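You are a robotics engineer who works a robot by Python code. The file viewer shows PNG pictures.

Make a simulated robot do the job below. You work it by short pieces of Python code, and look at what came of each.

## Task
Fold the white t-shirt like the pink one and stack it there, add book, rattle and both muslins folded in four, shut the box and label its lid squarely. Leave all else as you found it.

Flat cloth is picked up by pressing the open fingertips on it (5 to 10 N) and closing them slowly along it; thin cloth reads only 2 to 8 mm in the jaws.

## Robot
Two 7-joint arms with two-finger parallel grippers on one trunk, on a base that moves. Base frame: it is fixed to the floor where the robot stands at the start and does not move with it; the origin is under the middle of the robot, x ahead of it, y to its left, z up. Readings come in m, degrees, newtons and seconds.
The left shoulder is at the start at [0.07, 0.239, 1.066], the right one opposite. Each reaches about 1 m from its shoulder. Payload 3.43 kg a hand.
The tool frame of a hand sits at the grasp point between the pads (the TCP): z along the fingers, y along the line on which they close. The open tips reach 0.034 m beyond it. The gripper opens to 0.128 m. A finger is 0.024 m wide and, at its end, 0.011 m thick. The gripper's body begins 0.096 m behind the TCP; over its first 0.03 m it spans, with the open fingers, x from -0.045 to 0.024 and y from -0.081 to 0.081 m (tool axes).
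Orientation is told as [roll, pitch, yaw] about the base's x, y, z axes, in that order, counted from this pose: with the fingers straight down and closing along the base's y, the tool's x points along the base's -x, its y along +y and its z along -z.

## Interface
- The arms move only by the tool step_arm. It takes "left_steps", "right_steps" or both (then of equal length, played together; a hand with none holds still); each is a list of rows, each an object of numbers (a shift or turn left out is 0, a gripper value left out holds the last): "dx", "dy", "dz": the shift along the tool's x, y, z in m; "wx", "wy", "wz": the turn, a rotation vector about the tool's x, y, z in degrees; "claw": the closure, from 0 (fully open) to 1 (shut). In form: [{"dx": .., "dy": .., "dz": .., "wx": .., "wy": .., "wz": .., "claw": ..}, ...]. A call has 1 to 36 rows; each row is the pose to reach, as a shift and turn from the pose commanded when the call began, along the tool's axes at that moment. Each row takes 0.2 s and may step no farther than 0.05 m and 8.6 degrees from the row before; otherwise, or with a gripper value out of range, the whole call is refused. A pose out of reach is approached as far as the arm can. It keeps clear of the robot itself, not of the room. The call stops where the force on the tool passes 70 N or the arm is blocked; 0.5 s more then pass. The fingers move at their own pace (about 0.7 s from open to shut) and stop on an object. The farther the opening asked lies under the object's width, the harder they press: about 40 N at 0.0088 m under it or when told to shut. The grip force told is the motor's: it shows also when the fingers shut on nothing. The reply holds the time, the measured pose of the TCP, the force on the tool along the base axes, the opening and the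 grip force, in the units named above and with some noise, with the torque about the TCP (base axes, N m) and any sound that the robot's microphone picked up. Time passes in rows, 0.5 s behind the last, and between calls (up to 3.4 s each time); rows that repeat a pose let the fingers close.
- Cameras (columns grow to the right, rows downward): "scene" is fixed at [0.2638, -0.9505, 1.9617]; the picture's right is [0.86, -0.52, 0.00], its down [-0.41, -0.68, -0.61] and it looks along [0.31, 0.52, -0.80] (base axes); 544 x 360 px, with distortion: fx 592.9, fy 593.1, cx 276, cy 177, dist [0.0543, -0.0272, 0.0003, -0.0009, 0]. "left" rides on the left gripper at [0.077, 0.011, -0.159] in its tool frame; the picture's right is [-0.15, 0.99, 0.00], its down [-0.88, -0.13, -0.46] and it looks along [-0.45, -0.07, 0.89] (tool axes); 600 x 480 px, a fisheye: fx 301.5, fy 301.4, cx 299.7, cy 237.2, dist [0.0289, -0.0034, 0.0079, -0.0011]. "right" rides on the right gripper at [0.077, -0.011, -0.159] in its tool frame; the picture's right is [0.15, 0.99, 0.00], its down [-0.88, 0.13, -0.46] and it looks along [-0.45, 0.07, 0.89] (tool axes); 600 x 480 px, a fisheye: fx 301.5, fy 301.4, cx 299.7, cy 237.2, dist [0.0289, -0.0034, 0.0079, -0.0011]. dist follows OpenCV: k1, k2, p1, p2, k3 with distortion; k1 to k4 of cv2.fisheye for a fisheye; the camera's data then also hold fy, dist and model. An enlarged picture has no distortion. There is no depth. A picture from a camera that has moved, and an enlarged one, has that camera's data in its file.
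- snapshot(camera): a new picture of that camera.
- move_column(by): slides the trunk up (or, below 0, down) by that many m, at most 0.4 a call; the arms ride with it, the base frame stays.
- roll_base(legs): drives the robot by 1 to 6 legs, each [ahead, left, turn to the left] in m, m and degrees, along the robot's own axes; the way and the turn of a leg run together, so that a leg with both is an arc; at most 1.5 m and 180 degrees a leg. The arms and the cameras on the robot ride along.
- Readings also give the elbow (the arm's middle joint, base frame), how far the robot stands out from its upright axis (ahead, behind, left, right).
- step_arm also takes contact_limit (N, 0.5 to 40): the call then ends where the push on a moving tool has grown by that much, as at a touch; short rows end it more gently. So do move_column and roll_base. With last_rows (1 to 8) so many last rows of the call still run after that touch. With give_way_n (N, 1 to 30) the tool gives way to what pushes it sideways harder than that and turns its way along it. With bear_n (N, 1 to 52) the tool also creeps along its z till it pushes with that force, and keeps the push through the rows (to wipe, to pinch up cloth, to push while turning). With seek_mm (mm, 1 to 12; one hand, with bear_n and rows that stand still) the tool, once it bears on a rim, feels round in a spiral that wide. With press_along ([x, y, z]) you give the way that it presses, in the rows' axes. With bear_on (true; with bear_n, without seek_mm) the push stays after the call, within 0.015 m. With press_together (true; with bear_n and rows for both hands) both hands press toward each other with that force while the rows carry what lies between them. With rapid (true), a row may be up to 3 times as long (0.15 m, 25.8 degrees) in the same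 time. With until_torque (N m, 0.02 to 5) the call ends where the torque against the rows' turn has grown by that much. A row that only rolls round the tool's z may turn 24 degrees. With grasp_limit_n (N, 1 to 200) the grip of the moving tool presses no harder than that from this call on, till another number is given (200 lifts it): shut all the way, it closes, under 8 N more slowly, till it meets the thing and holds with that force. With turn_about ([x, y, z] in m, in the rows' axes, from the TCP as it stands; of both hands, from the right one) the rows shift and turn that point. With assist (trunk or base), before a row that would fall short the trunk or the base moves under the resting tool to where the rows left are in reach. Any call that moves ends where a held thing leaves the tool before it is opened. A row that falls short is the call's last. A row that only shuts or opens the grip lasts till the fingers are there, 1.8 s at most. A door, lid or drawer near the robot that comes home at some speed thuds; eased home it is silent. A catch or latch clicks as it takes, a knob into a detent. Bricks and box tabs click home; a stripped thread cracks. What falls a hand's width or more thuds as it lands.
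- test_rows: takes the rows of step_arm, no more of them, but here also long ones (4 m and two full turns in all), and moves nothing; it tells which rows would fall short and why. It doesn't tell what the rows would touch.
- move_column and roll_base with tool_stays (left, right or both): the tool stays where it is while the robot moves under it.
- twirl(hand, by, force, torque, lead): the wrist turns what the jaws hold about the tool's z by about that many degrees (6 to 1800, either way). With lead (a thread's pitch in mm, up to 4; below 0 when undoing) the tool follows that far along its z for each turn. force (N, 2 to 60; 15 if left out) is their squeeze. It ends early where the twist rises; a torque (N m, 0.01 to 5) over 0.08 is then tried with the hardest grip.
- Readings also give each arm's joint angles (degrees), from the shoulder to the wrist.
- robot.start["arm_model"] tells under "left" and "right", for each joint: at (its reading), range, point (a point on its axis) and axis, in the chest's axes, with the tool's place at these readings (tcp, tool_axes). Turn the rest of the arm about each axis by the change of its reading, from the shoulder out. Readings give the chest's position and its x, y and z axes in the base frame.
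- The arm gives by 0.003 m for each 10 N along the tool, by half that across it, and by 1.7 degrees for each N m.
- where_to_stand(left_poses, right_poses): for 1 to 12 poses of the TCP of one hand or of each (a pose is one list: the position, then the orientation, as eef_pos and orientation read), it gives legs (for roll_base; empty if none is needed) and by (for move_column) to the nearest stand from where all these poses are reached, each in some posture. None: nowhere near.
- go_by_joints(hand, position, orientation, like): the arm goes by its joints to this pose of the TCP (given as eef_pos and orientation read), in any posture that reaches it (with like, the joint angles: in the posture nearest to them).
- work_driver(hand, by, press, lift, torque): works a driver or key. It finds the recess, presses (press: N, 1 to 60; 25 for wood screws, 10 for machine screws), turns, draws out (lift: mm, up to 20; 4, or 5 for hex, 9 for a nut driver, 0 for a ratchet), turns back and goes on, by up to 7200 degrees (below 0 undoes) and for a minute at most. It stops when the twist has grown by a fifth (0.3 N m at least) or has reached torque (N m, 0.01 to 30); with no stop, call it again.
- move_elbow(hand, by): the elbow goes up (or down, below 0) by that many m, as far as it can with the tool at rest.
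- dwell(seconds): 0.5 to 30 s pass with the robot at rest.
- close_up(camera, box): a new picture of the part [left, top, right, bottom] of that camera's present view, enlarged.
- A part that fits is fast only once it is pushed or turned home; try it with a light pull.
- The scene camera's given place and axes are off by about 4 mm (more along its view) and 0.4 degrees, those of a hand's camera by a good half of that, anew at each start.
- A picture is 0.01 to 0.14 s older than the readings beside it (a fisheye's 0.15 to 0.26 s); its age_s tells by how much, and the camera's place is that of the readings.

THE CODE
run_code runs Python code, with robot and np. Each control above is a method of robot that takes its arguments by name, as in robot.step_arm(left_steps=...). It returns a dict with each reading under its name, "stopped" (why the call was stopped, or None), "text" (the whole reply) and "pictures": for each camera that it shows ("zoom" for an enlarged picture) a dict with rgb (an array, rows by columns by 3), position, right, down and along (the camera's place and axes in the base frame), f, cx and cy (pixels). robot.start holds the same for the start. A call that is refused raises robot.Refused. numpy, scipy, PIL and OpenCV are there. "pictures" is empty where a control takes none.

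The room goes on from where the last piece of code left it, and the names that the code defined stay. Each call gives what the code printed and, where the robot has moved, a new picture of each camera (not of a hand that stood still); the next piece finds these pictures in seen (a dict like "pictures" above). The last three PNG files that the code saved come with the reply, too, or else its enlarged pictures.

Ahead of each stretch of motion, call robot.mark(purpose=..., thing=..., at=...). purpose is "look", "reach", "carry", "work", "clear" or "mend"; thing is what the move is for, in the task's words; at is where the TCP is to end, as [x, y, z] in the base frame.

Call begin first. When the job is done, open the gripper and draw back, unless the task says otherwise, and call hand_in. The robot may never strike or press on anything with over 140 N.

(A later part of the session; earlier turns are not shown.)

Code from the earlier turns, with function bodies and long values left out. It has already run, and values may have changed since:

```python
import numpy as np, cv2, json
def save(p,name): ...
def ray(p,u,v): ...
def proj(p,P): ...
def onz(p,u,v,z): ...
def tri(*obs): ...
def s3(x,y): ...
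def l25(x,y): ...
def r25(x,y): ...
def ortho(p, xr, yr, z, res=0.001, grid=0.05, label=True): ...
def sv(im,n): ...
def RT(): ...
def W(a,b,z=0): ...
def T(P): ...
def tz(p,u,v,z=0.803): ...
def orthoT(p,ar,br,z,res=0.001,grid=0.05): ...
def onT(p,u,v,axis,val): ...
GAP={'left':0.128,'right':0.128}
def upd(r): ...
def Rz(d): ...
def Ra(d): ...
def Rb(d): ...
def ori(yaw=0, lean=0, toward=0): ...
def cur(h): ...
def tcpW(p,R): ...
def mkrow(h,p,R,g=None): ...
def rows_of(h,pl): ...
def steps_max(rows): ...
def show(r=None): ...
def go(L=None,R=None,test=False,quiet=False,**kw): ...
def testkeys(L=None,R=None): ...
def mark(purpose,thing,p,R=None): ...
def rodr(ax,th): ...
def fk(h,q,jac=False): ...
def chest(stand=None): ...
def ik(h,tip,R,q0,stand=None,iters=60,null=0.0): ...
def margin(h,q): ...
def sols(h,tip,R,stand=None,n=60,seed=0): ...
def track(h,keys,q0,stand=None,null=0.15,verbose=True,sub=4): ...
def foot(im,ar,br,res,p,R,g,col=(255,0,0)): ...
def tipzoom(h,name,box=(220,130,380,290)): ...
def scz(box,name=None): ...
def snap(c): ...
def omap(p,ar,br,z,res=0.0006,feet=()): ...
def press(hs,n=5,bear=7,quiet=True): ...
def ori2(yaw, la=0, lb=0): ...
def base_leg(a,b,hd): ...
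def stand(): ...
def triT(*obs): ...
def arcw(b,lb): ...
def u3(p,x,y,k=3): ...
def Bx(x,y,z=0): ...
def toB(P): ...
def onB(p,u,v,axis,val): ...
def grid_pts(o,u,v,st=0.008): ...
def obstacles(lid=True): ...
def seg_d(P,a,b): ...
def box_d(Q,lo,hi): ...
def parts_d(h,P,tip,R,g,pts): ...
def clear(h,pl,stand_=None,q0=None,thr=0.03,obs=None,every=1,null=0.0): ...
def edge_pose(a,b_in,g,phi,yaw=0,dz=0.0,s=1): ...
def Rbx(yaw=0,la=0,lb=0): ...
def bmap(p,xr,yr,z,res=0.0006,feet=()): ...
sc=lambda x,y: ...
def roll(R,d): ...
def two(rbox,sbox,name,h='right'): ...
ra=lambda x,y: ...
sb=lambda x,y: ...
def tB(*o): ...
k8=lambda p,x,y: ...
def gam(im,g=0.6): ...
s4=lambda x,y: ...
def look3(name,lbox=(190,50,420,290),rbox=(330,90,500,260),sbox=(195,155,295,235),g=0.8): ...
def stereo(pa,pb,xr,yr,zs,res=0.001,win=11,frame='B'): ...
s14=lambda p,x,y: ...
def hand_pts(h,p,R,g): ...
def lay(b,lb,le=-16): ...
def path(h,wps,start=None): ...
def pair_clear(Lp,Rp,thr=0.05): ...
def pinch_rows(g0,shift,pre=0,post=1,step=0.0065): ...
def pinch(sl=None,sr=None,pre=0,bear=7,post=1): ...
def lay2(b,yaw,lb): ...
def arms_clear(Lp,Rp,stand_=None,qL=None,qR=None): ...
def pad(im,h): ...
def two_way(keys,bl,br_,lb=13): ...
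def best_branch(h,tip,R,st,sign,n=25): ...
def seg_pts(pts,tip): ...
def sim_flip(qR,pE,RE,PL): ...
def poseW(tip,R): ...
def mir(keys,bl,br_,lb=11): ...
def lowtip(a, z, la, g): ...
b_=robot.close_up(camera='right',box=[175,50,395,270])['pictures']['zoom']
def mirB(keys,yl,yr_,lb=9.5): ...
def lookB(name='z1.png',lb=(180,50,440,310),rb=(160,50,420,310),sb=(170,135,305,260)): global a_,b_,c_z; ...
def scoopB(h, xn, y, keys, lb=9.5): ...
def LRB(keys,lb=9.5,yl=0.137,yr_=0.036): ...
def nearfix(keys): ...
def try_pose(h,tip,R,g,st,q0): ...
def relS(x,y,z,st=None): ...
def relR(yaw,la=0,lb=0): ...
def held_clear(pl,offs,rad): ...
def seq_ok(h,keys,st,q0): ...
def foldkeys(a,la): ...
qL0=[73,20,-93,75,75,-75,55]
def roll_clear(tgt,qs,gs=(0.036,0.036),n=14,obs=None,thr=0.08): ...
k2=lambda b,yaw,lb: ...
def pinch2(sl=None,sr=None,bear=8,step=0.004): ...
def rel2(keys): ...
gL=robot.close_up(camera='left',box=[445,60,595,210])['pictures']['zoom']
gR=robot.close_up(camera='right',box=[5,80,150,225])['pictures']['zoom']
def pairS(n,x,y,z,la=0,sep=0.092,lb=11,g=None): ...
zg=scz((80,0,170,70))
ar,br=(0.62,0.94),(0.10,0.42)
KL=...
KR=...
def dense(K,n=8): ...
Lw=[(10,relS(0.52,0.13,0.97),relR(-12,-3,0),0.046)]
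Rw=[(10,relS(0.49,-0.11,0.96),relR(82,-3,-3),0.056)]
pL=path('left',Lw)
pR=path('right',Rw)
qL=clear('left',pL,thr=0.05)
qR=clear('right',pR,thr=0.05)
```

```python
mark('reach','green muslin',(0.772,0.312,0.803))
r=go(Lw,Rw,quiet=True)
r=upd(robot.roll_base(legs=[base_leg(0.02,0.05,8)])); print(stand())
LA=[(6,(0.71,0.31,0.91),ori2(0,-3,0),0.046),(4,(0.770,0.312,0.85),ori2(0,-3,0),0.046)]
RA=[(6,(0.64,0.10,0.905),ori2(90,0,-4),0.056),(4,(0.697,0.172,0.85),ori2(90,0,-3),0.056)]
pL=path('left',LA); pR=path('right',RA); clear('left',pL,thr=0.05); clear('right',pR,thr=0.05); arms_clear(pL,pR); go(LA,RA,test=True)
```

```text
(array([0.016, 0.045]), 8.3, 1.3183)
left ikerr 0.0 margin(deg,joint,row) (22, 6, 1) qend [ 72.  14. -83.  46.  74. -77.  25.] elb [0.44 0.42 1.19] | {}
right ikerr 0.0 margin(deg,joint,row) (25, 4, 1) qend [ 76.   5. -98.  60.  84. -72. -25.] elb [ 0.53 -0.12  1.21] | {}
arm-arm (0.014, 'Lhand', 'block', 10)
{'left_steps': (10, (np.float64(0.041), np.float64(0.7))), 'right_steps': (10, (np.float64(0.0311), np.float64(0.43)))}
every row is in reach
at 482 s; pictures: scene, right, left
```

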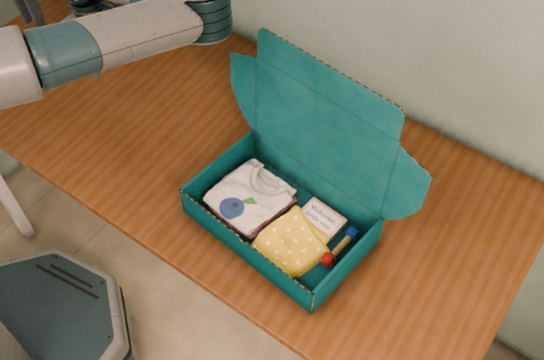

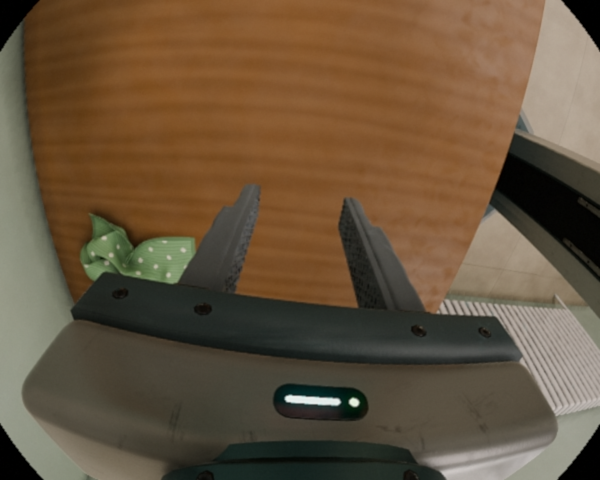

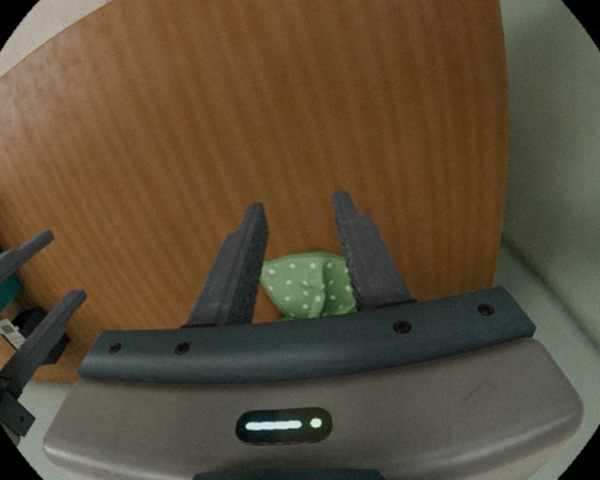

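```python
RA=[(6,(0.64,0.10,0.905),ori2(90,0,-7),0.056),(4,(0.697,0.172,0.85),ori2(90,0,-7),0.056)]
r=go(LA,RA)
pl=snap('left'); pr=snap('right')
ft=[((0.770,0.312,0.8),ori2(0),0.046),((0.697,0.175,0.8),ori2(90),0.056)]
ar,br=(0.62,0.86),(0.12,0.38)
sv(gam(np.hstack([omap(pl,ar,br,0.803,0.00033,ft),omap(pr,ar,br,0.803,0.00033,ft)]),0.8),'o1.png')
```

```text
left tip [0.771  0.3135 0.8492] z [ 0.05 -0.   -1.  ] y [0. 1. 0.] F [-1.3  0.   0.4] gap 0.0462 gf 0.0 J [71.4, 14.2, -81.6, 47.8, 72.8, -77.9, 25.7] elb [0.44 0.43 1.19]
right tip [0.6971 0.1743 0.8495] z [ 0.    0.12 -0.99] y [-1.  0.  0.] F [-0.1 -1.3  0.7] gap 0.0566 gf 0.0 J [75.6, 7.9, -96.7, 64.6, 83.1, -69.7, -23.9] elb [ 0.53 -0.15  1.21]
t 484.8 stopped None
  > left joints allow a turn about the tool's z of: [190.0, -150.0]
  > right joints allow a turn about the tool's z of: [200.0, -140.0]
at 485 s; pictures: scene, right, left, o1.png
```

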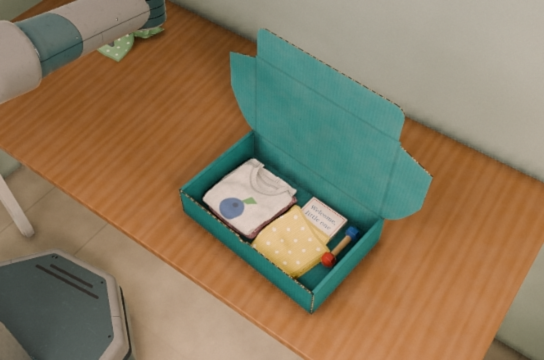

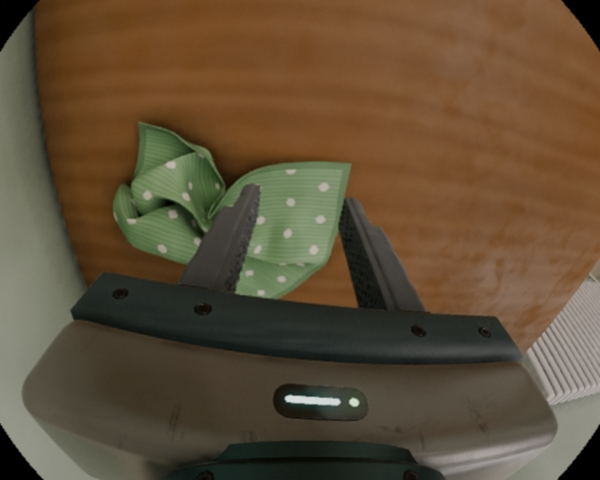

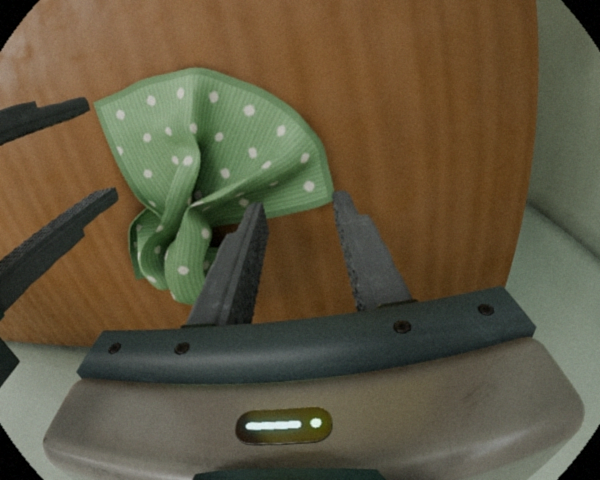

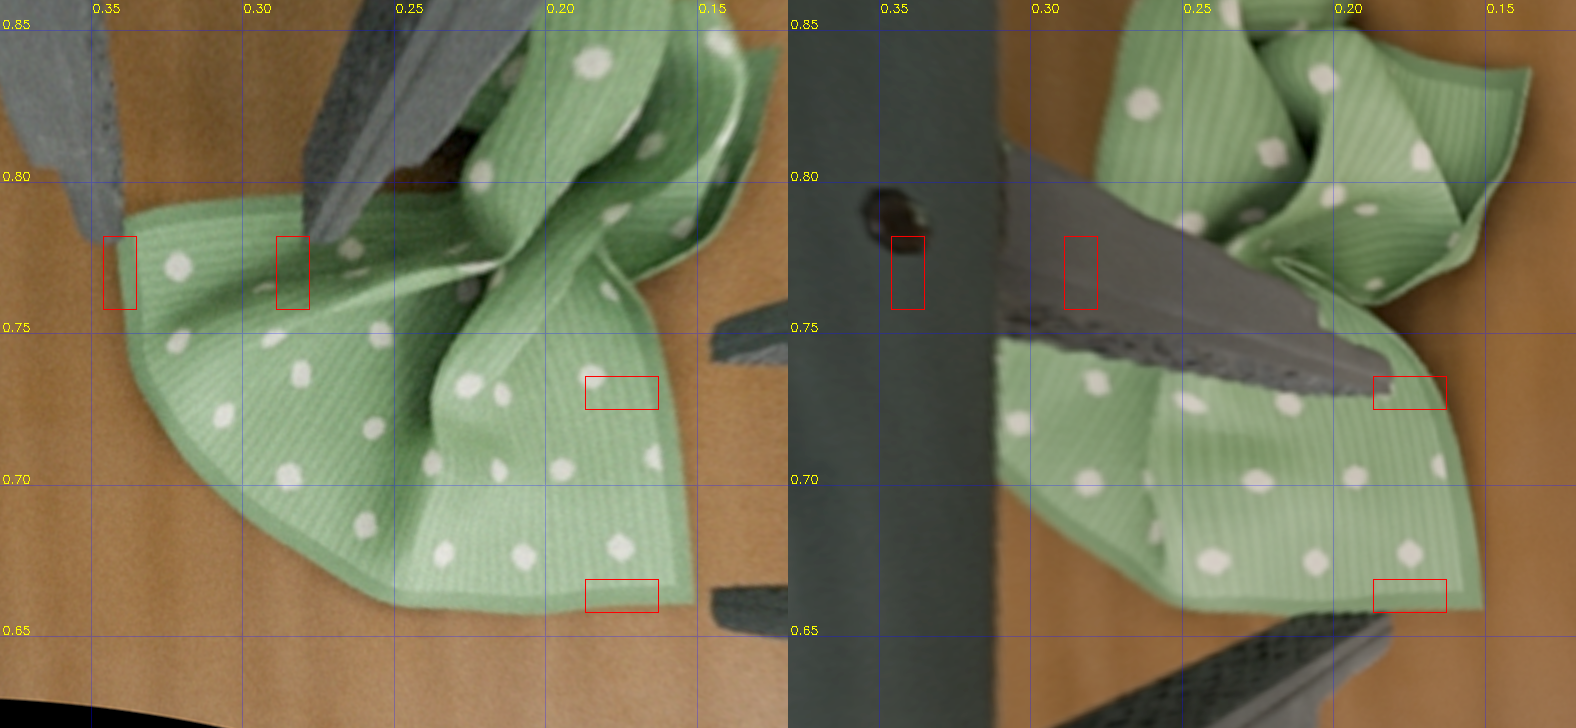

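```python
show()
```

```text
left tip [0.771  0.3135 0.8492] z [ 0.05 -0.   -1.  ] y [0. 1. 0.] F [-1.3  0.   0.4] gap 0.0462 gf 0.0 J [71.4, 14.2, -81.6, 47.8, 72.8, -77.9, 25.7] elb [0.44 0.43 1.19]
right tip [0.6971 0.1743 0.8495] z [ 0.    0.12 -0.99] y [-1.  0.  0.] F [-0.1 -1.3  0.7] gap 0.0566 gf 0.0 J [75.6, 7.9, -96.7, 64.6, 83.1, -69.7, -23.9] elb [ 0.53 -0.15  1.21]
at 485 s; pictures: none, as the robot has not moved
```

```python
pl_=snap('left'); pr_=snap('right'); ps_=snap('scene')
sv(np.hstack([pl_['rgb'],pr_['rgb']]),'h.png')
sv(cv2.resize(ps_['rgb'],None,fx=2,fy=2,interpolation=cv2.INTER_CUBIC),'s.png')
lookB('z1.png')
```

```text
at 485 s; pictures: h.png, s.png, z1.png
```

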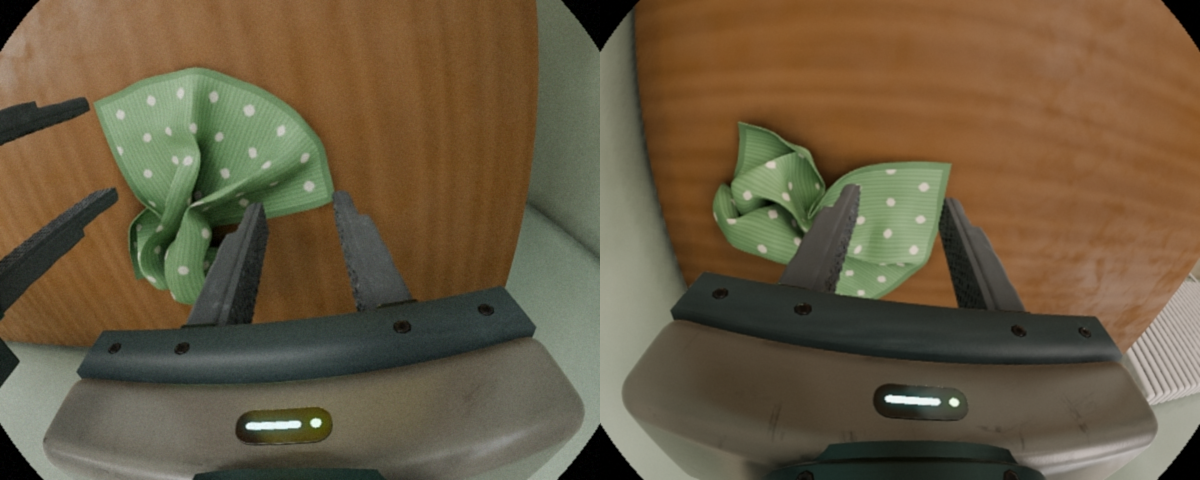

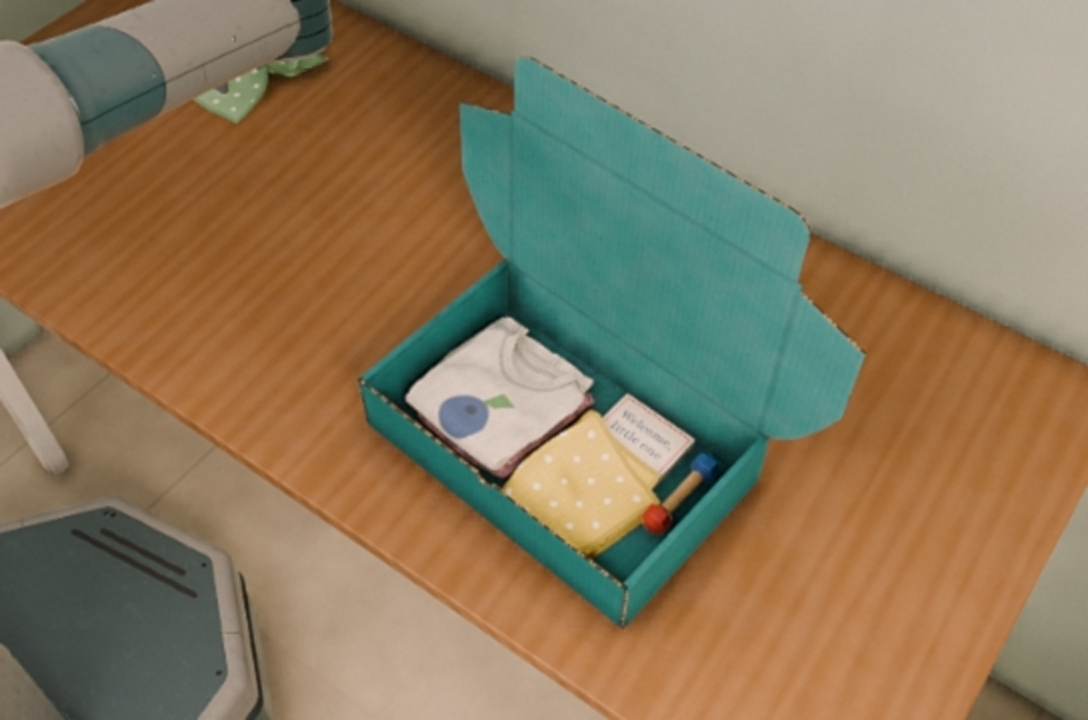

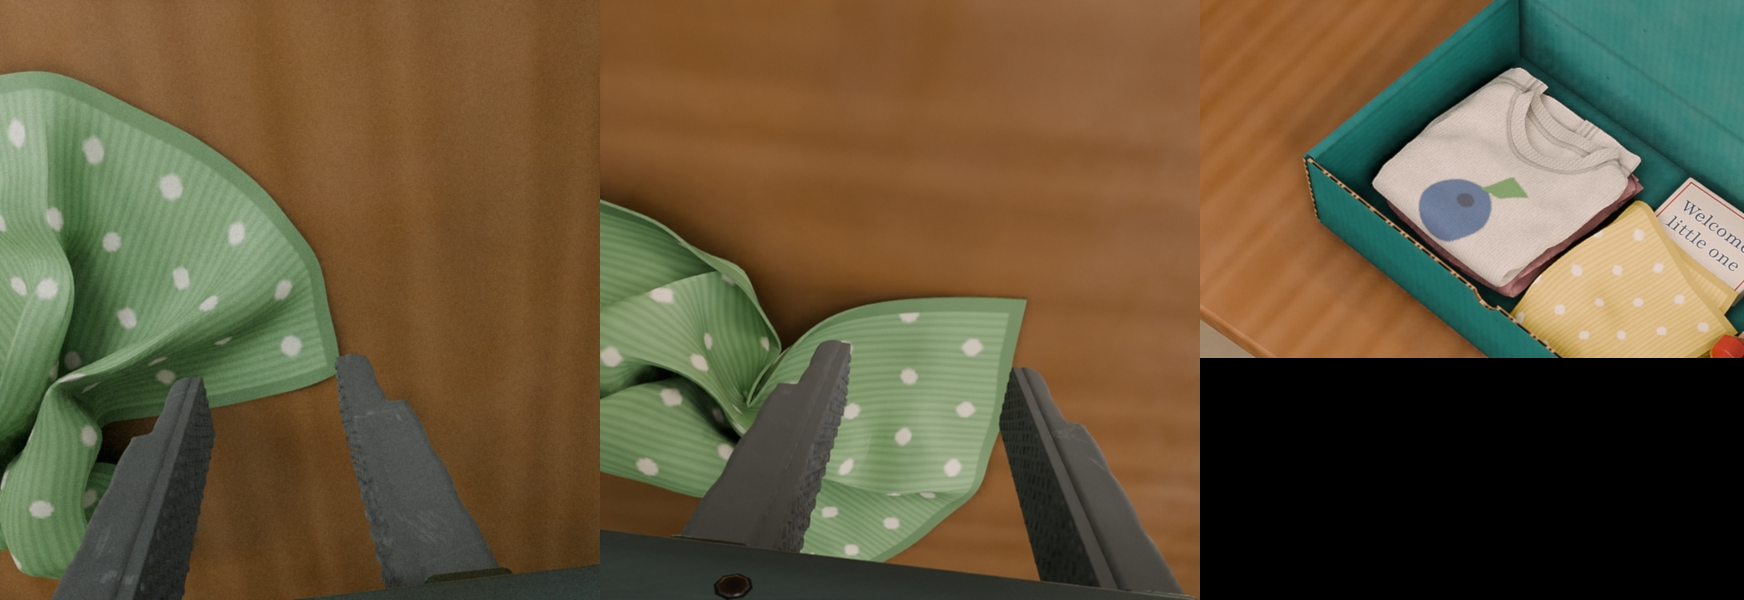

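```python
fl=((0.777,0.306,0.802),ori2(0),0.048); fr=((0.70,0.175,0.802),ori2(90),0.056)
m1=omap(pl_,(0.62,0.86),(0.10,0.38),0.803,0.0004,feet=[fl,fr]); m2=omap(pr_,(0.62,0.86),(0.10,0.38),0.803,0.0004,feet=[fl,fr])
sv(np.hstack([m1,m2]),'m.png')
```

```text
at 485 s; pictures: m.png
```

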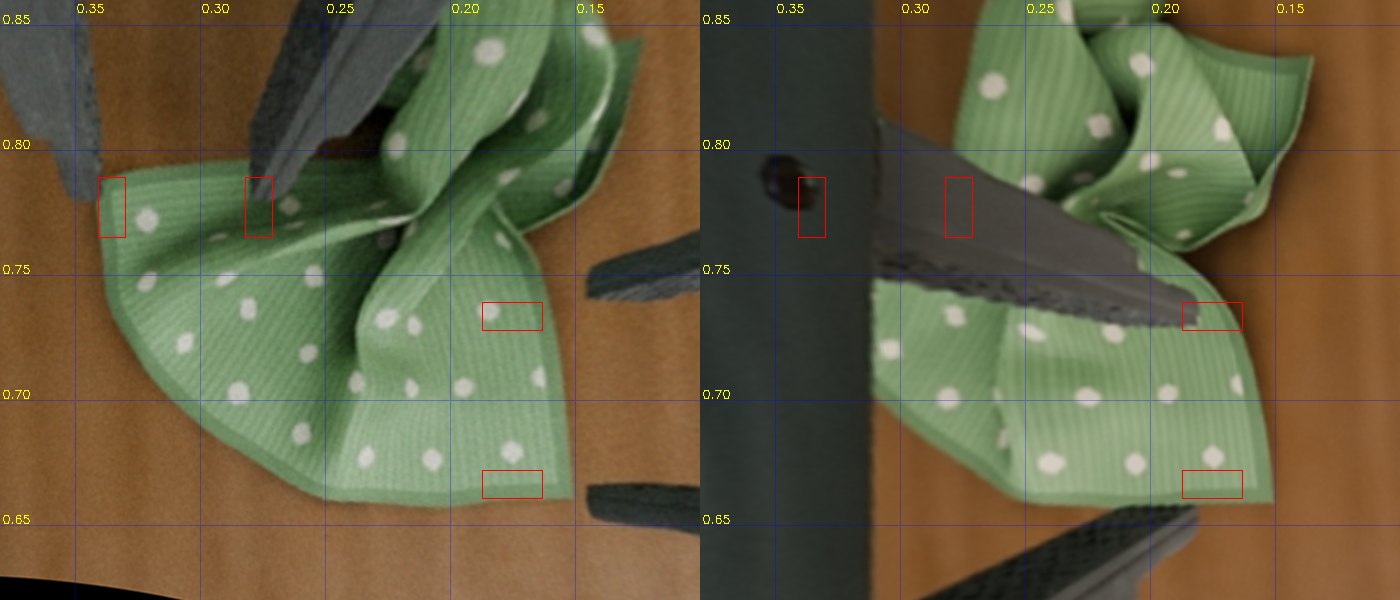

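```python
RL=ori2(0,-3,0); RR=ori2(90,0,-7)
mark('reach','green muslin',(0.779,0.300,0.802),RL)
L=[(3,(0.778,0.3005,0.818),RL,0.056),(2,(0.779,0.300,0.804),RL,None)]
R=[(3,(0.700,0.175,0.818),RR,0.056),(2,(0.700,0.175,0.804),RR,None)]
go(L,R)
press(['left','right'],bear=8,quiet=False)
pinch2(0.05,0.05)
lookB('z1.png')
```

```text
left tip [0.7795 0.2991 0.8043] z [ 0.06 -0.   -1.  ] y [ 0.  1. -0.] F [-0.8  0.1  0.6] gap 0.0562 gf 0.1 J [68.6, 8.7, -81.1, 37.2, 71.5, -73.2, 21.1] elb [0.44 0.39 1.17]
right tip [0.7003 0.1746 0.8043] z [ 0.    0.12 -0.99] y [-1.   -0.01 -0.  ] F [ 0.3 -1.   0.6] gap 0.0559 gf 0.0 J [72.2, 5.9, -98.2, 58.8, 82.5, -66.0, -27.6] elb [ 0.52 -0.13  1.18]
t 487.6 stopped None
  > left joints allow a turn about the tool's z of: [190.0, -150.0]
  > right joints allow a turn about the tool's z of: [200.0, -140.0]
left tip [0.7796 0.299  0.8028] z [ 0.06 -0.   -1.  ] y [0. 1. 0.] F [-0.4  1.   7.7] gap 0.0562 gf 0.5 J [68.4, 7.9, -81.0, 35.5, 71.4, -72.9, 20.2] elb [0.44 0.38 1.17]
right tip [0.7006 0.1744 0.803 ] z [-0.    0.12 -0.99] y [-1.   -0.01  0.  ] F [-0.6 -2.6  9.5] gap 0.0559 gf 0.1 J [71.9, 5.4, -97.9, 57.4, 82.8, -66.2, -28.5] elb [ 0.52 -0.13  1.18]
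t 489.0 stopped None
  > left joints allow a turn about the tool's z of: [190.0, -150.0]
  > right joints allow a turn about the tool's z of: [200.0, -140.0]
left tip [0.7792 0.3008 0.8028] z [ 0.06  0.   -1.  ] y [0. 1. 0.] F [-0.7  0.5  7.4] gap 0.0026 gf 39.5 J [68.3, 8.5, -80.7, 36.8, 70.6, -73.1, 20.9] elb [0.44 0.38 1.16]
right tip [0.6994 0.1746 0.8031] z [-0.    0.12 -0.99] y [-1. -0. -0.] F [ 1.6 -1.6  8.1] gap 0.0022 gf 39.6 J [71.7, 5.6, -97.5, 58.1, 82.1, -66.5, -27.8] elb [ 0.52 -0.13  1.18]
t 498.2 stopped None
  > left joints allow a turn about the tool's z of: [190.0, -150.0]
  > right joints allow a turn about the tool's z of: [200.0, -140.0]
at 498 s; pictures: scene, right, left, z1.png
```

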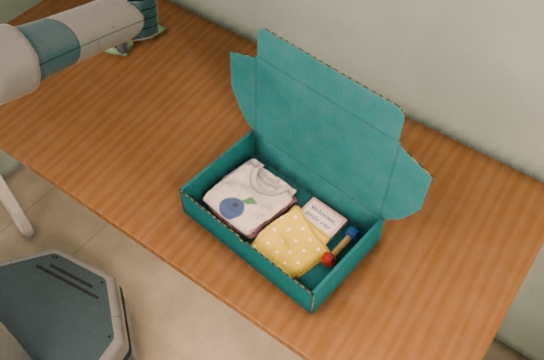

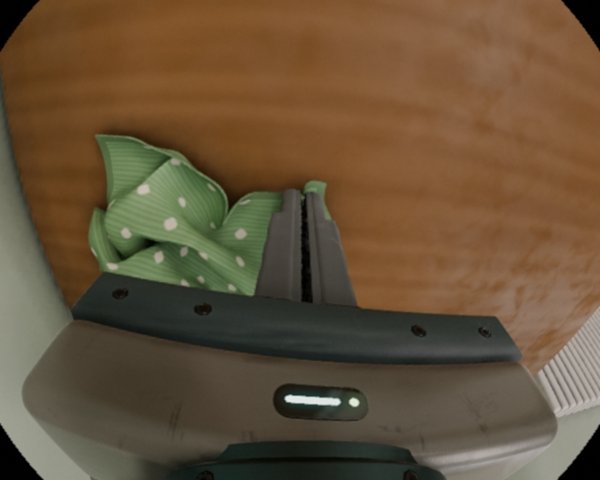

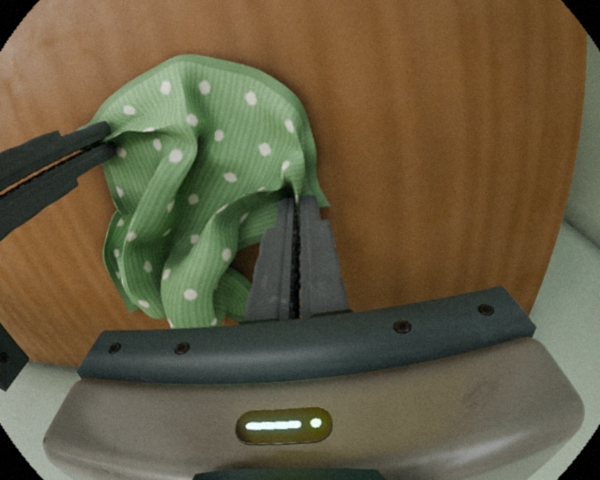

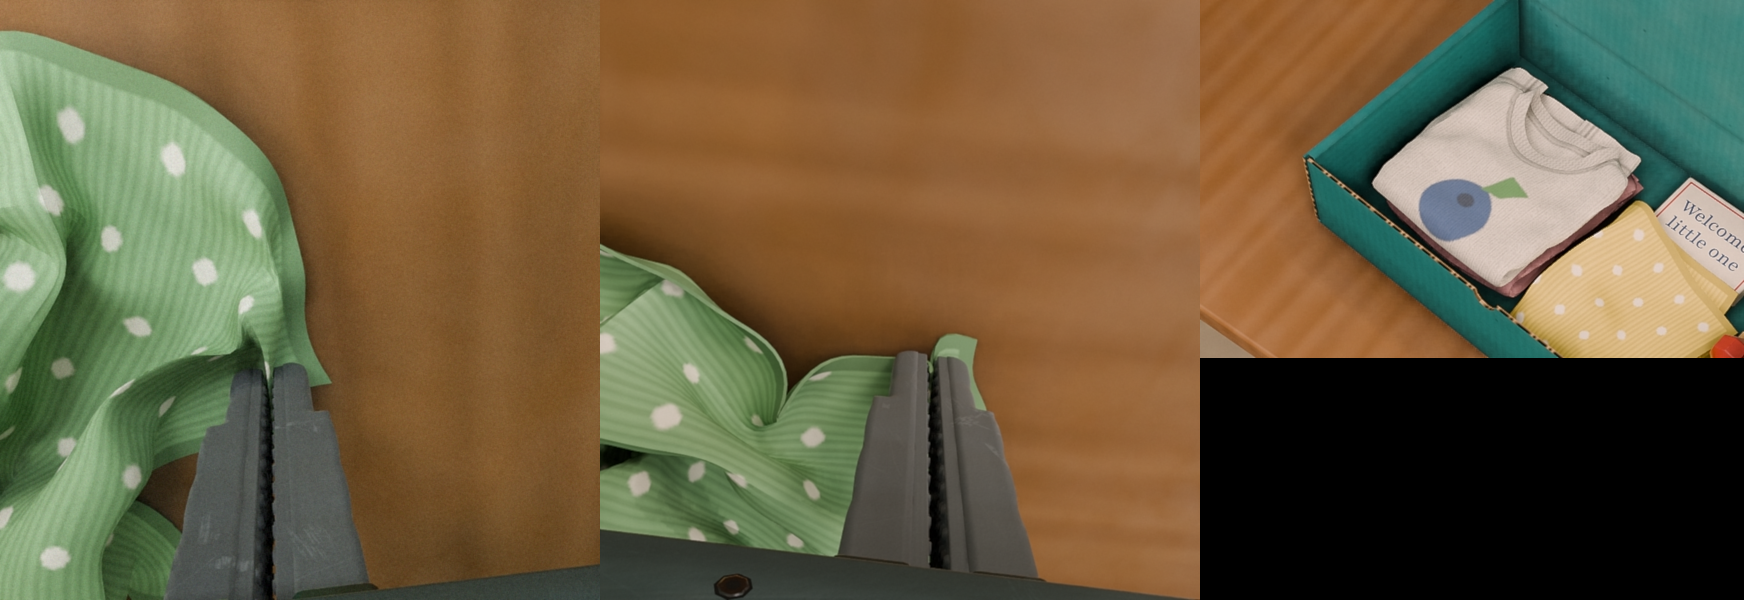

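```python
GAP['left']=GAP['right']=0.0001
L=[(4,(0.772,0.305,0.90),ori2(0,-5,0),0.0),(4,(0.745,0.30,1.015),ori2(0,-8,0),None),(4,(0.70,0.275,1.07),ori2(0,-6,0),None),(4,(0.66,0.25,1.075),ori2(0,0,0),None)]
R=[(4,(0.665,0.16,0.90),ori2(73,0,-7),0.0),(4,(0.58,0.16,1.015),ori2(48,0,-6),None),(4,(0.485,0.195,1.07),ori2(22,0,-3),None),(4,(0.427,0.25,1.075),ori2(0,0,0),None)]
pL=path('left',L);pR=path('right',R)
print(steps_max(rows_of('left',pL)),steps_max(rows_of('right',pR)))
print([round(float(np.linalg.norm(a[0]-b[0])),3) for a,b in zip(pL,pR)])
qL=clear('left',pL,thr=0.06);qR=clear('right',pR,thr=0.06);arms_clear(pL,pR)
go(L,R,test=True)
def two(keys,aL=0.66,aR=0.427,laL=0,laR=0):
    return ([(n,(aL,b,z),ori2(0,laL,lb),g) for n,b,z,lb,g in keys],[(n,(aR,b,z),ori2(0,laR,lb),g) for n,b,z,lb,g in keys])
L2,R2=two([(3,0.24,1.01,0,None),(4,0.17,0.945,0,None),(4,0.10,0.89,0,None),(5,0.16,0.87,0,None),(5,0.22,0.81,0,None)])
p2L=path('left',L2,pL[-1]);p2R=path('right',R2,pR[-1])
clear('left',p2L,q0=qL,thr=0.06);clear('right',p2R,q0=qR,thr=0.06);arms_clear(p2L,p2R,qL=qL,qR=qR)
print(stand())
```

```text
(np.float64(0.0328), np.float64(1.5)) (np.float64(0.0386), np.float64(6.54))
[0.156, 0.165, 0.173, 0.18, 0.187, 0.196, 0.206, 0.216, 0.223, 0.226, 0.228, 0.229, 0.23, 0.23, 0.231, 0.233]
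left ikerr 0.0 margin(deg,joint,row) (13, 6, 16) qend [  84.   23.  -75.   86.   83. -102.   53.] elb [0.43 0.49 1.28] | {}
right ikerr 0.0 margin(deg,joint,row) (21, 2, 16) qend [ 94.  -2. -89. 105.  94. -89. 114.] elb [ 0.54 -0.07  1.35] | {}
arm-arm (0.02, 'Lhand', 'block', 1)
{'left_steps': (16, (np.float64(0.0328), np.float64(1.5))), 'right_steps': (16, (np.float64(0.0386), np.float64(6.54)))}
every row is in reach
left ikerr 0.0002 margin(deg,joint,row) (15, 6, 1) qend [ 65.  17. -85.  73.  68. -81.  48.] elb [0.42 0.45 1.14] | {}
right ikerr 0.0 margin(deg,joint,row) (21, 2, 1) qend [  72.    0. -108.   98.   69.  -75.  112.] elb [ 0.52 -0.09  1.18] | {}
arm-arm (0.055, 'Lhand', 'block', 1)
(array([0.016, 0.046]), 8.3, 1.3181)
at 498 s; pictures: scene
```

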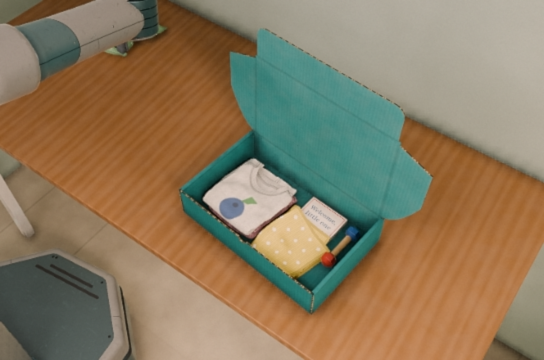

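```python
mark('work','green muslin',(0.66,0.25,1.075),ori2(0))
r=go(L,R)
```

```text
left tip [0.6605 0.2516 1.0714] z [-0.01 -0.   -1.  ] y [-0.  1. -0.] F [-1.  -0.6  0.5] gap 0.0026 gf 40.4 J [83.3, 23.7, -74.9, 86.4, 83.0, -101.8, 53.2] elb [0.43 0.49 1.28]
right tip [0.426  0.2495 1.0712] z [-0.  0. -1.] y [-0.  1.  0.] F [-0.2 -1.1  0.6] gap 0.0022 gf 40.0 J [93.3, -1.9, -89.3, 105.4, 93.1, -89.6, 115.1] elb [ 0.53 -0.07  1.34]
t 502.7 stopped None
  > left joints allow a turn about the tool's z of: [220.0, -120.0]
  > right joints allow a turn about the tool's z of: [60.0, -280.0]
at 503 s; pictures: scene, right, left
```

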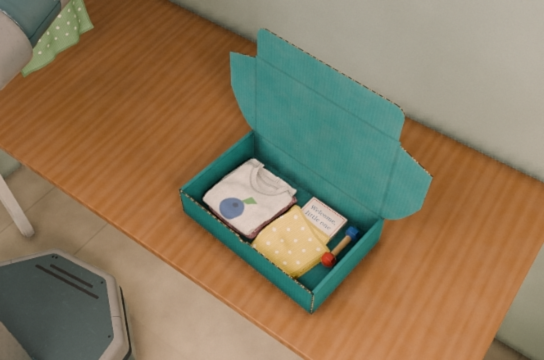

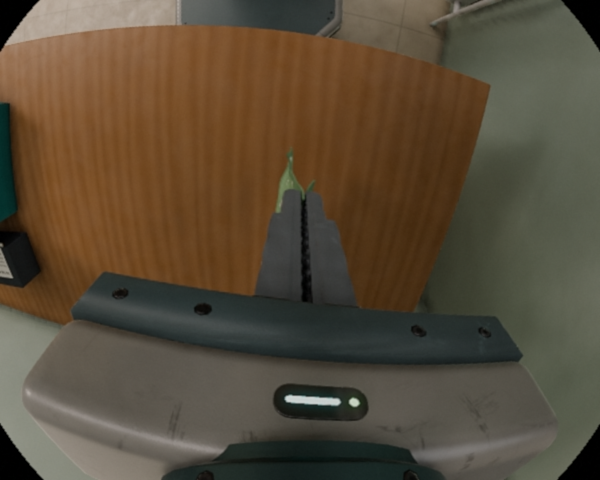

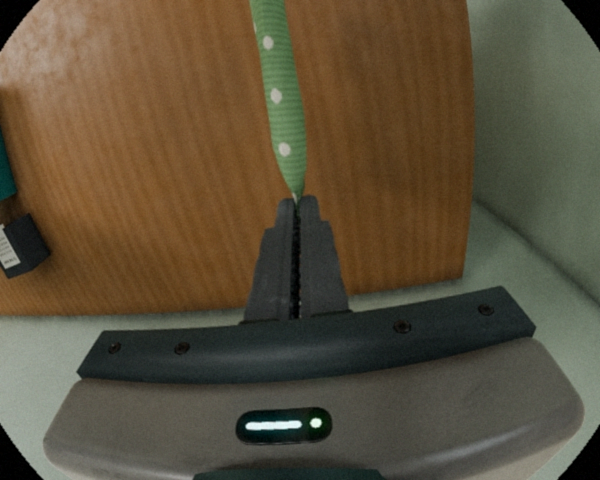

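```python
lookB('z1.png',lb=(160,0,440,280),rb=(220,110,380,270),sb=(0,0,130,100))
c1=scz((0,0,120,90),'z2.png')
print(c1['rgb'].shape)
```

```text
(358, 544, 3)
at 504 s; pictures: z1.png, z2.png
```

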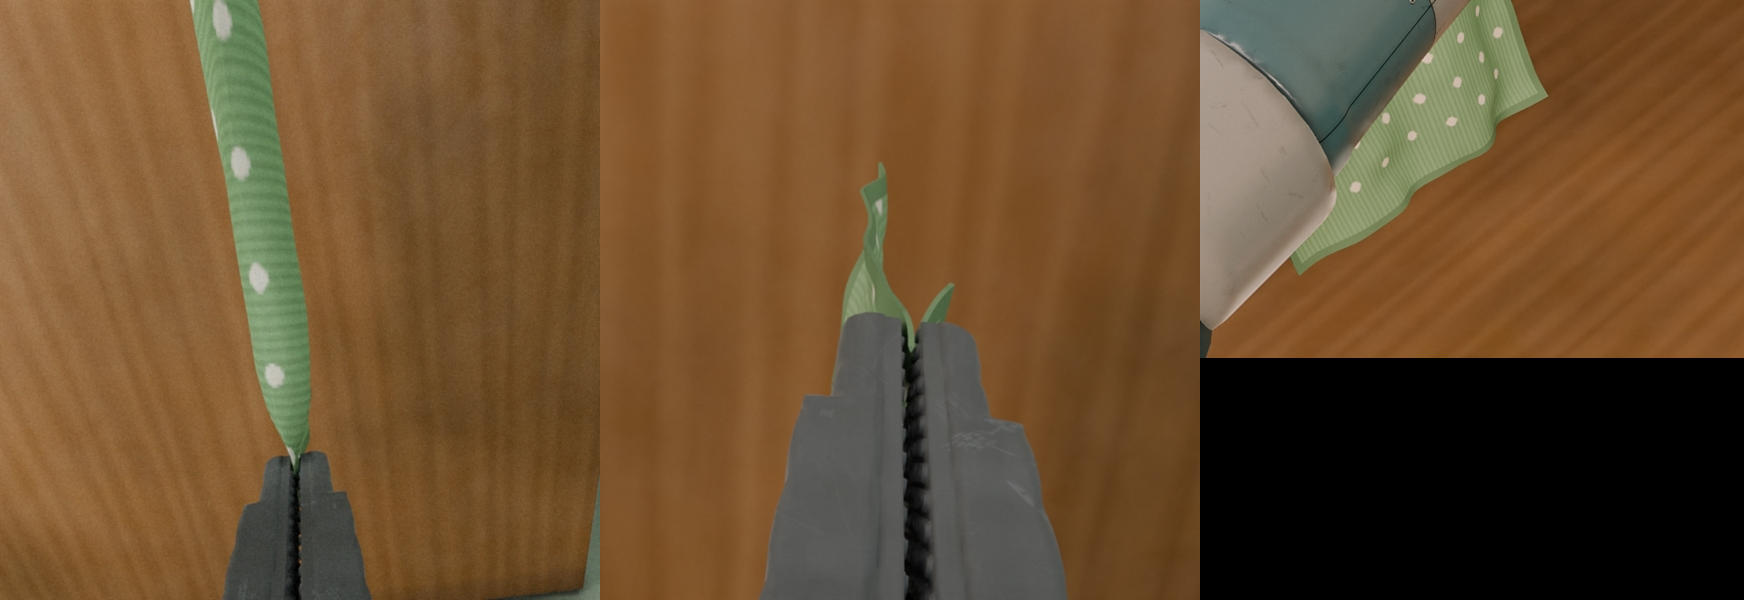

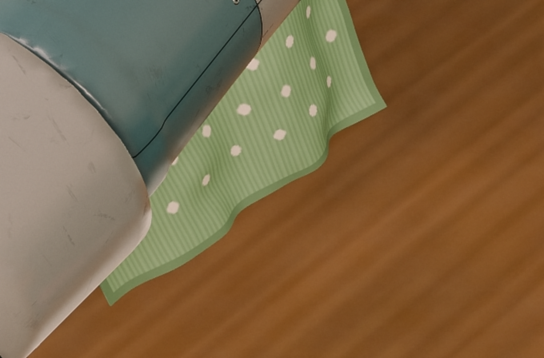

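```python
def rayT(p,u,v):
    X0=T(onz(p,u,v,0.8)); C=T(p['position']); return C,(X0-C)/np.linalg.norm(X0-C)
def onb(p,u,v,b):
    C,d=rayT(p,u,v); return (C+d*(b-C[1])/d[1]).round(4)
for uv in[(386,106),(110,306),(325,165),(228,232)]:
    print([onb(c1,*uv,b) for b in (0.24,0.25)])
print(triT((c1,110,306),(b_,280,162)))
```

```text
[array([0.6701, 0.24  , 0.8769]), array([0.6767, 0.25  , 0.868 ])]
[array([0.4214, 0.24  , 0.8732]), array([0.4259, 0.25  , 0.8643])]
[array([0.6082, 0.24  , 0.8654]), array([0.6143, 0.25  , 0.8564])]
[array([0.5202, 0.24  , 0.8666]), array([0.5255, 0.25  , 0.8577])]
(array([0.4201, 0.2411, 0.8723]), [0.0016, 0.0016])
at 504 s; pictures: none, as the robot has not moved
```

```python
aL,aR=0.662,0.4245
L,R=two([(3,0.243,1.012,0,None),(4,0.165,0.94,0,None),(4,0.075,0.882,0,None)],aL,aR)
pL=path('left',L);pR=path('right',R)
print(steps_max(rows_of('left',pL)),steps_max(rows_of('right',pR)))
qL=clear('left',pL,thr=0.06);qR=clear('right',pR,thr=0.06);arms_clear(pL,pR)
mark('work','green muslin',(aL,0.075,0.882),ori2(0))
r=go(L,R)
```

```text
(np.float64(0.031), np.float64(0.12)) (np.float64(0.031), np.float64(0.08))
left ikerr 0.0 margin(deg,joint,row) (15, 6, 1) qend [ 70.   3. -84.  69.  69. -88.  58.] elb [0.46 0.34 1.18] | {}
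right ikerr 0.0 margin(deg,joint,row) (20, 4, 11) qend [  79.   20. -107.  124.   69.  -79.  115.] elb [ 0.54 -0.23  1.23] | {}
arm-arm (0.058, 'Lhand', 'block', 1)
left tip [0.6629 0.0739 0.8831] z [ 0.01 -0.01 -1.  ] y [-0.    1.   -0.01] F [-1.4 -0.   0.5] gap 0.0026 gf 39.4 J [69.9, 3.3, -82.7, 70.8, 68.8, -88.4, 58.6] elb [0.45 0.35 1.18]
right tip [0.4246 0.0752 0.8817] z [-0.  0. -1.] y [0. 1. 0.] F [-0.1 -0.4  0.3] gap 0.0022 gf 40.1 J [78.6, 19.7, -106.8, 123.9, 69.0, -79.3, 116.0] elb [ 0.53 -0.23  1.23]
t 507.7 stopped None
  > left joints allow a turn about the tool's z of: [230.0, -140.0]
  > right joints allow a turn about the tool's z of: [60.0, -300.0]
at 508 s; pictures: scene, right, left
```

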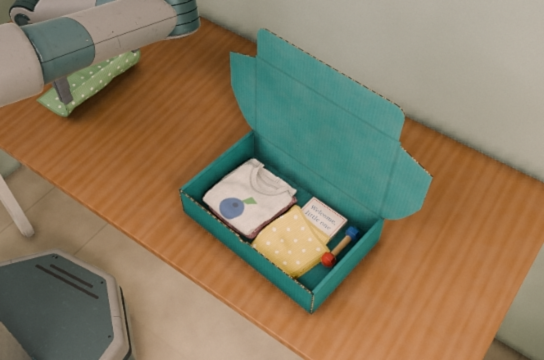

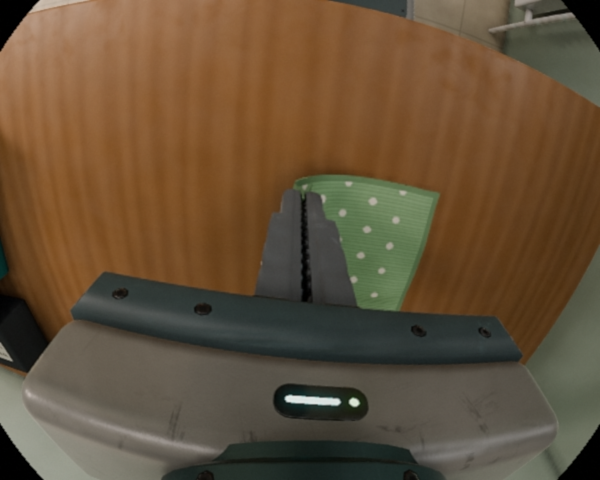

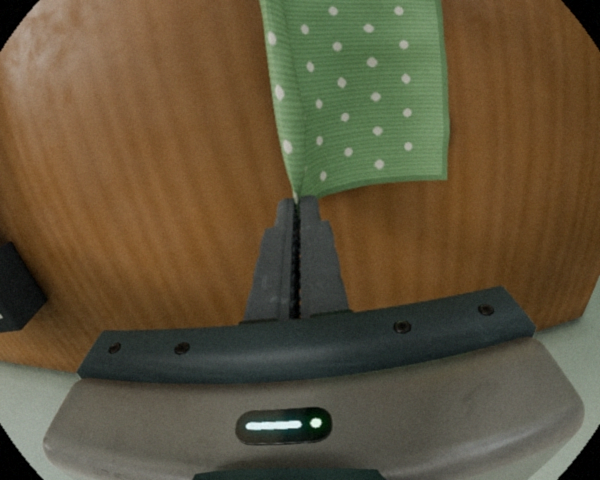

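```python
lookB('z1.png',lb=(180,0,480,300),rb=(220,110,460,350),sb=(20,30,170,130))
m1=omap(seen['left'],(0.38,0.72),(0.02,0.30),0.802,0.0005); m2=omap(seen['right'],(0.38,0.72),(0.02,0.30),0.802,0.0005)
sv(np.hstack([m1,m2]),'m.png')
```

```text
at 508 s; pictures: z1.png, m.png
```

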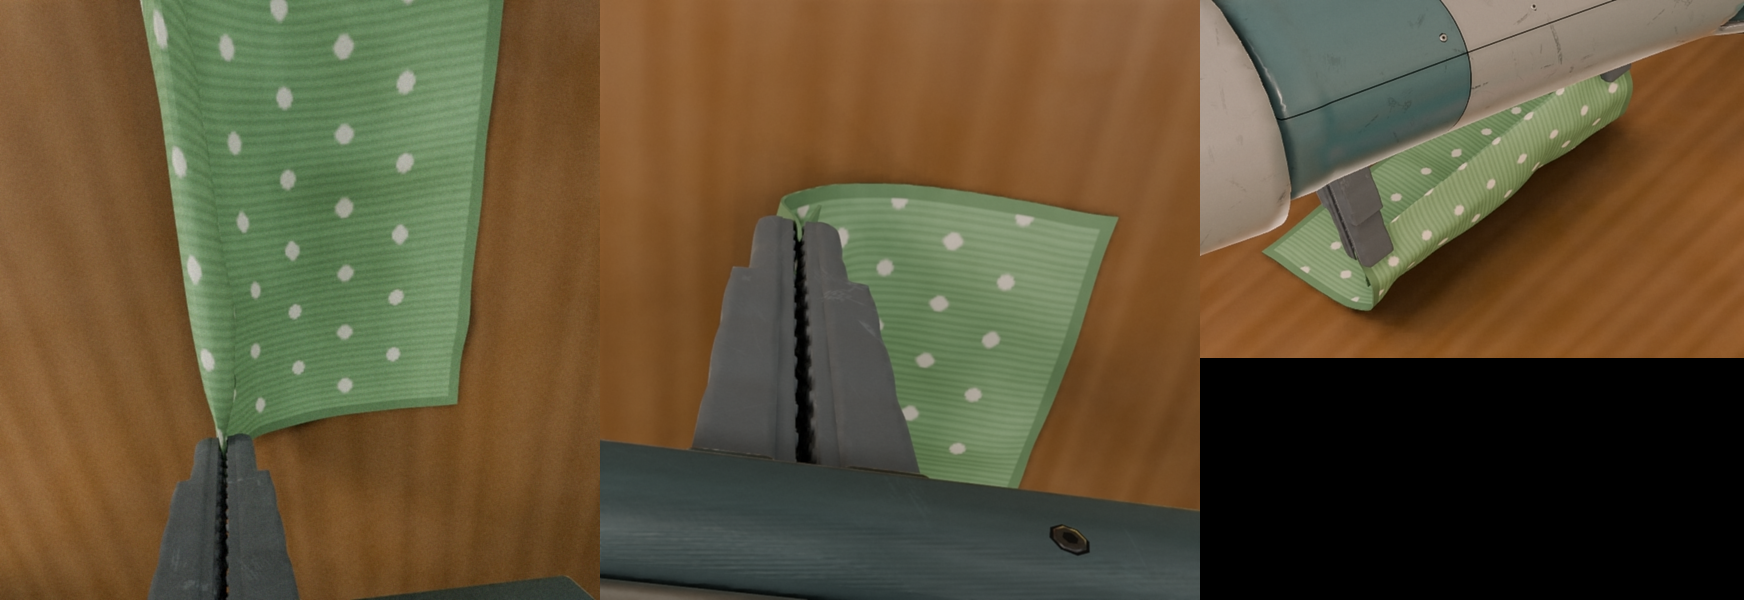

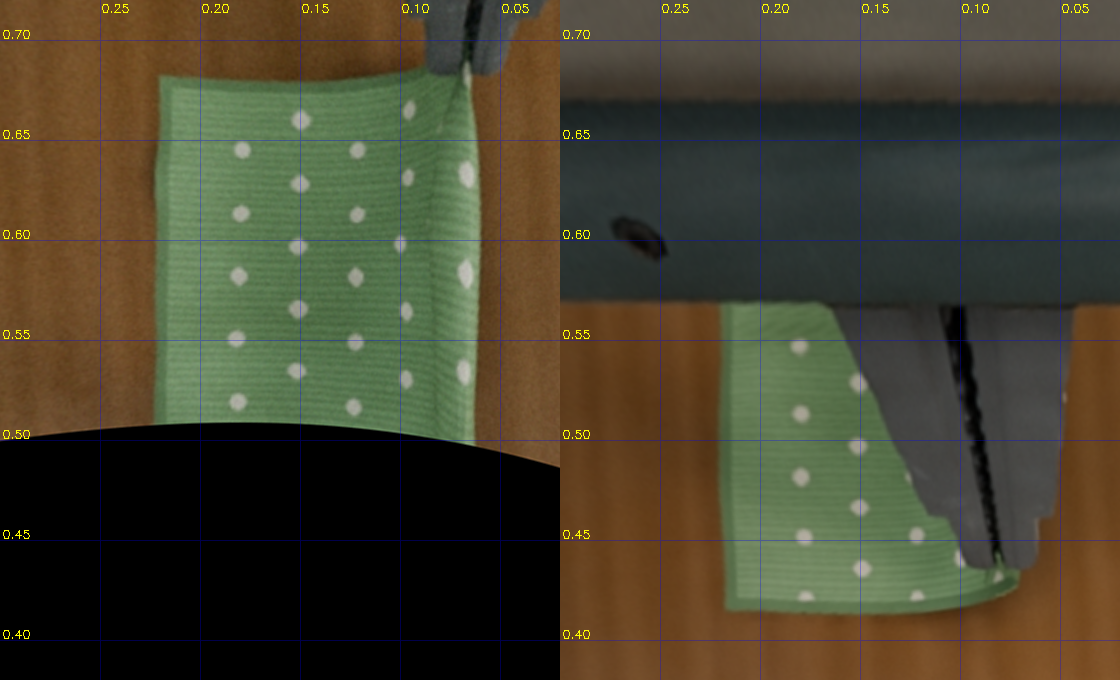

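```python
aL,aR=0.668,0.431
L,R=two([(3,0.128,0.872,-8,None),(3,0.173,0.838,-14,None),(4,0.154,0.808,0,None)],aL,aR)
pL=path('left',L);pR=path('right',R)
print(steps_max(rows_of('left',pL)),steps_max(rows_of('right',pR)))
qL=clear('left',pL,thr=0.06);qR=clear('right',pR,thr=0.06);arms_clear(pL,pR)
mark('work','green muslin',(aL,0.154,0.808),ori2(0))
r=go(L,R)
lookB('z1.png',lb=(200,0,480,280),rb=(200,100,440,340),sb=(20,30,170,130))
```

```text
(np.float64(0.0215), np.float64(3.5)) (np.float64(0.0216), np.float64(3.5))
left ikerr 0.0 margin(deg,joint,row) (23, 6, 3) qend [ 65.   9. -85.  67.  67. -81.  51.] elb [0.43 0.39 1.14] | {}
right ikerr 0.0 margin(deg,joint,row) (21, 4, 1) qend [  72.    9. -109.  107.   66.  -76.  112.] elb [ 0.53 -0.16  1.17] | {}
arm-arm (0.059, 'Lhand', 'block', 2)
left tip [0.6691 0.1536 0.8092] z [ 0.  0. -1.] y [0.01 1.   0.  ] F [-1.5 -0.5  3.6] gap 0.0026 gf 40.0 J [65.4, 9.7, -85.0, 68.3, 66.7, -81.8, 50.9] elb [0.43 0.39 1.14]
right tip [0.4311 0.1545 0.8082] z [ 0.01 -0.   -1.  ] y [0.01 1.   0.  ] F [-1.  -1.6  2.1] gap 0.0022 gf 40.1 J [71.9, 8.7, -109.0, 107.7, 65.0, -76.1, 113.5] elb [ 0.52 -0.16  1.18]
t 510.6 stopped None
  > left joints allow a turn about the tool's z of: [220.0, -140.0]
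  > right joints allow a turn about the tool's z of: [90.0, -300.0]
at 511 s; pictures: scene, right, left, z1.png
```

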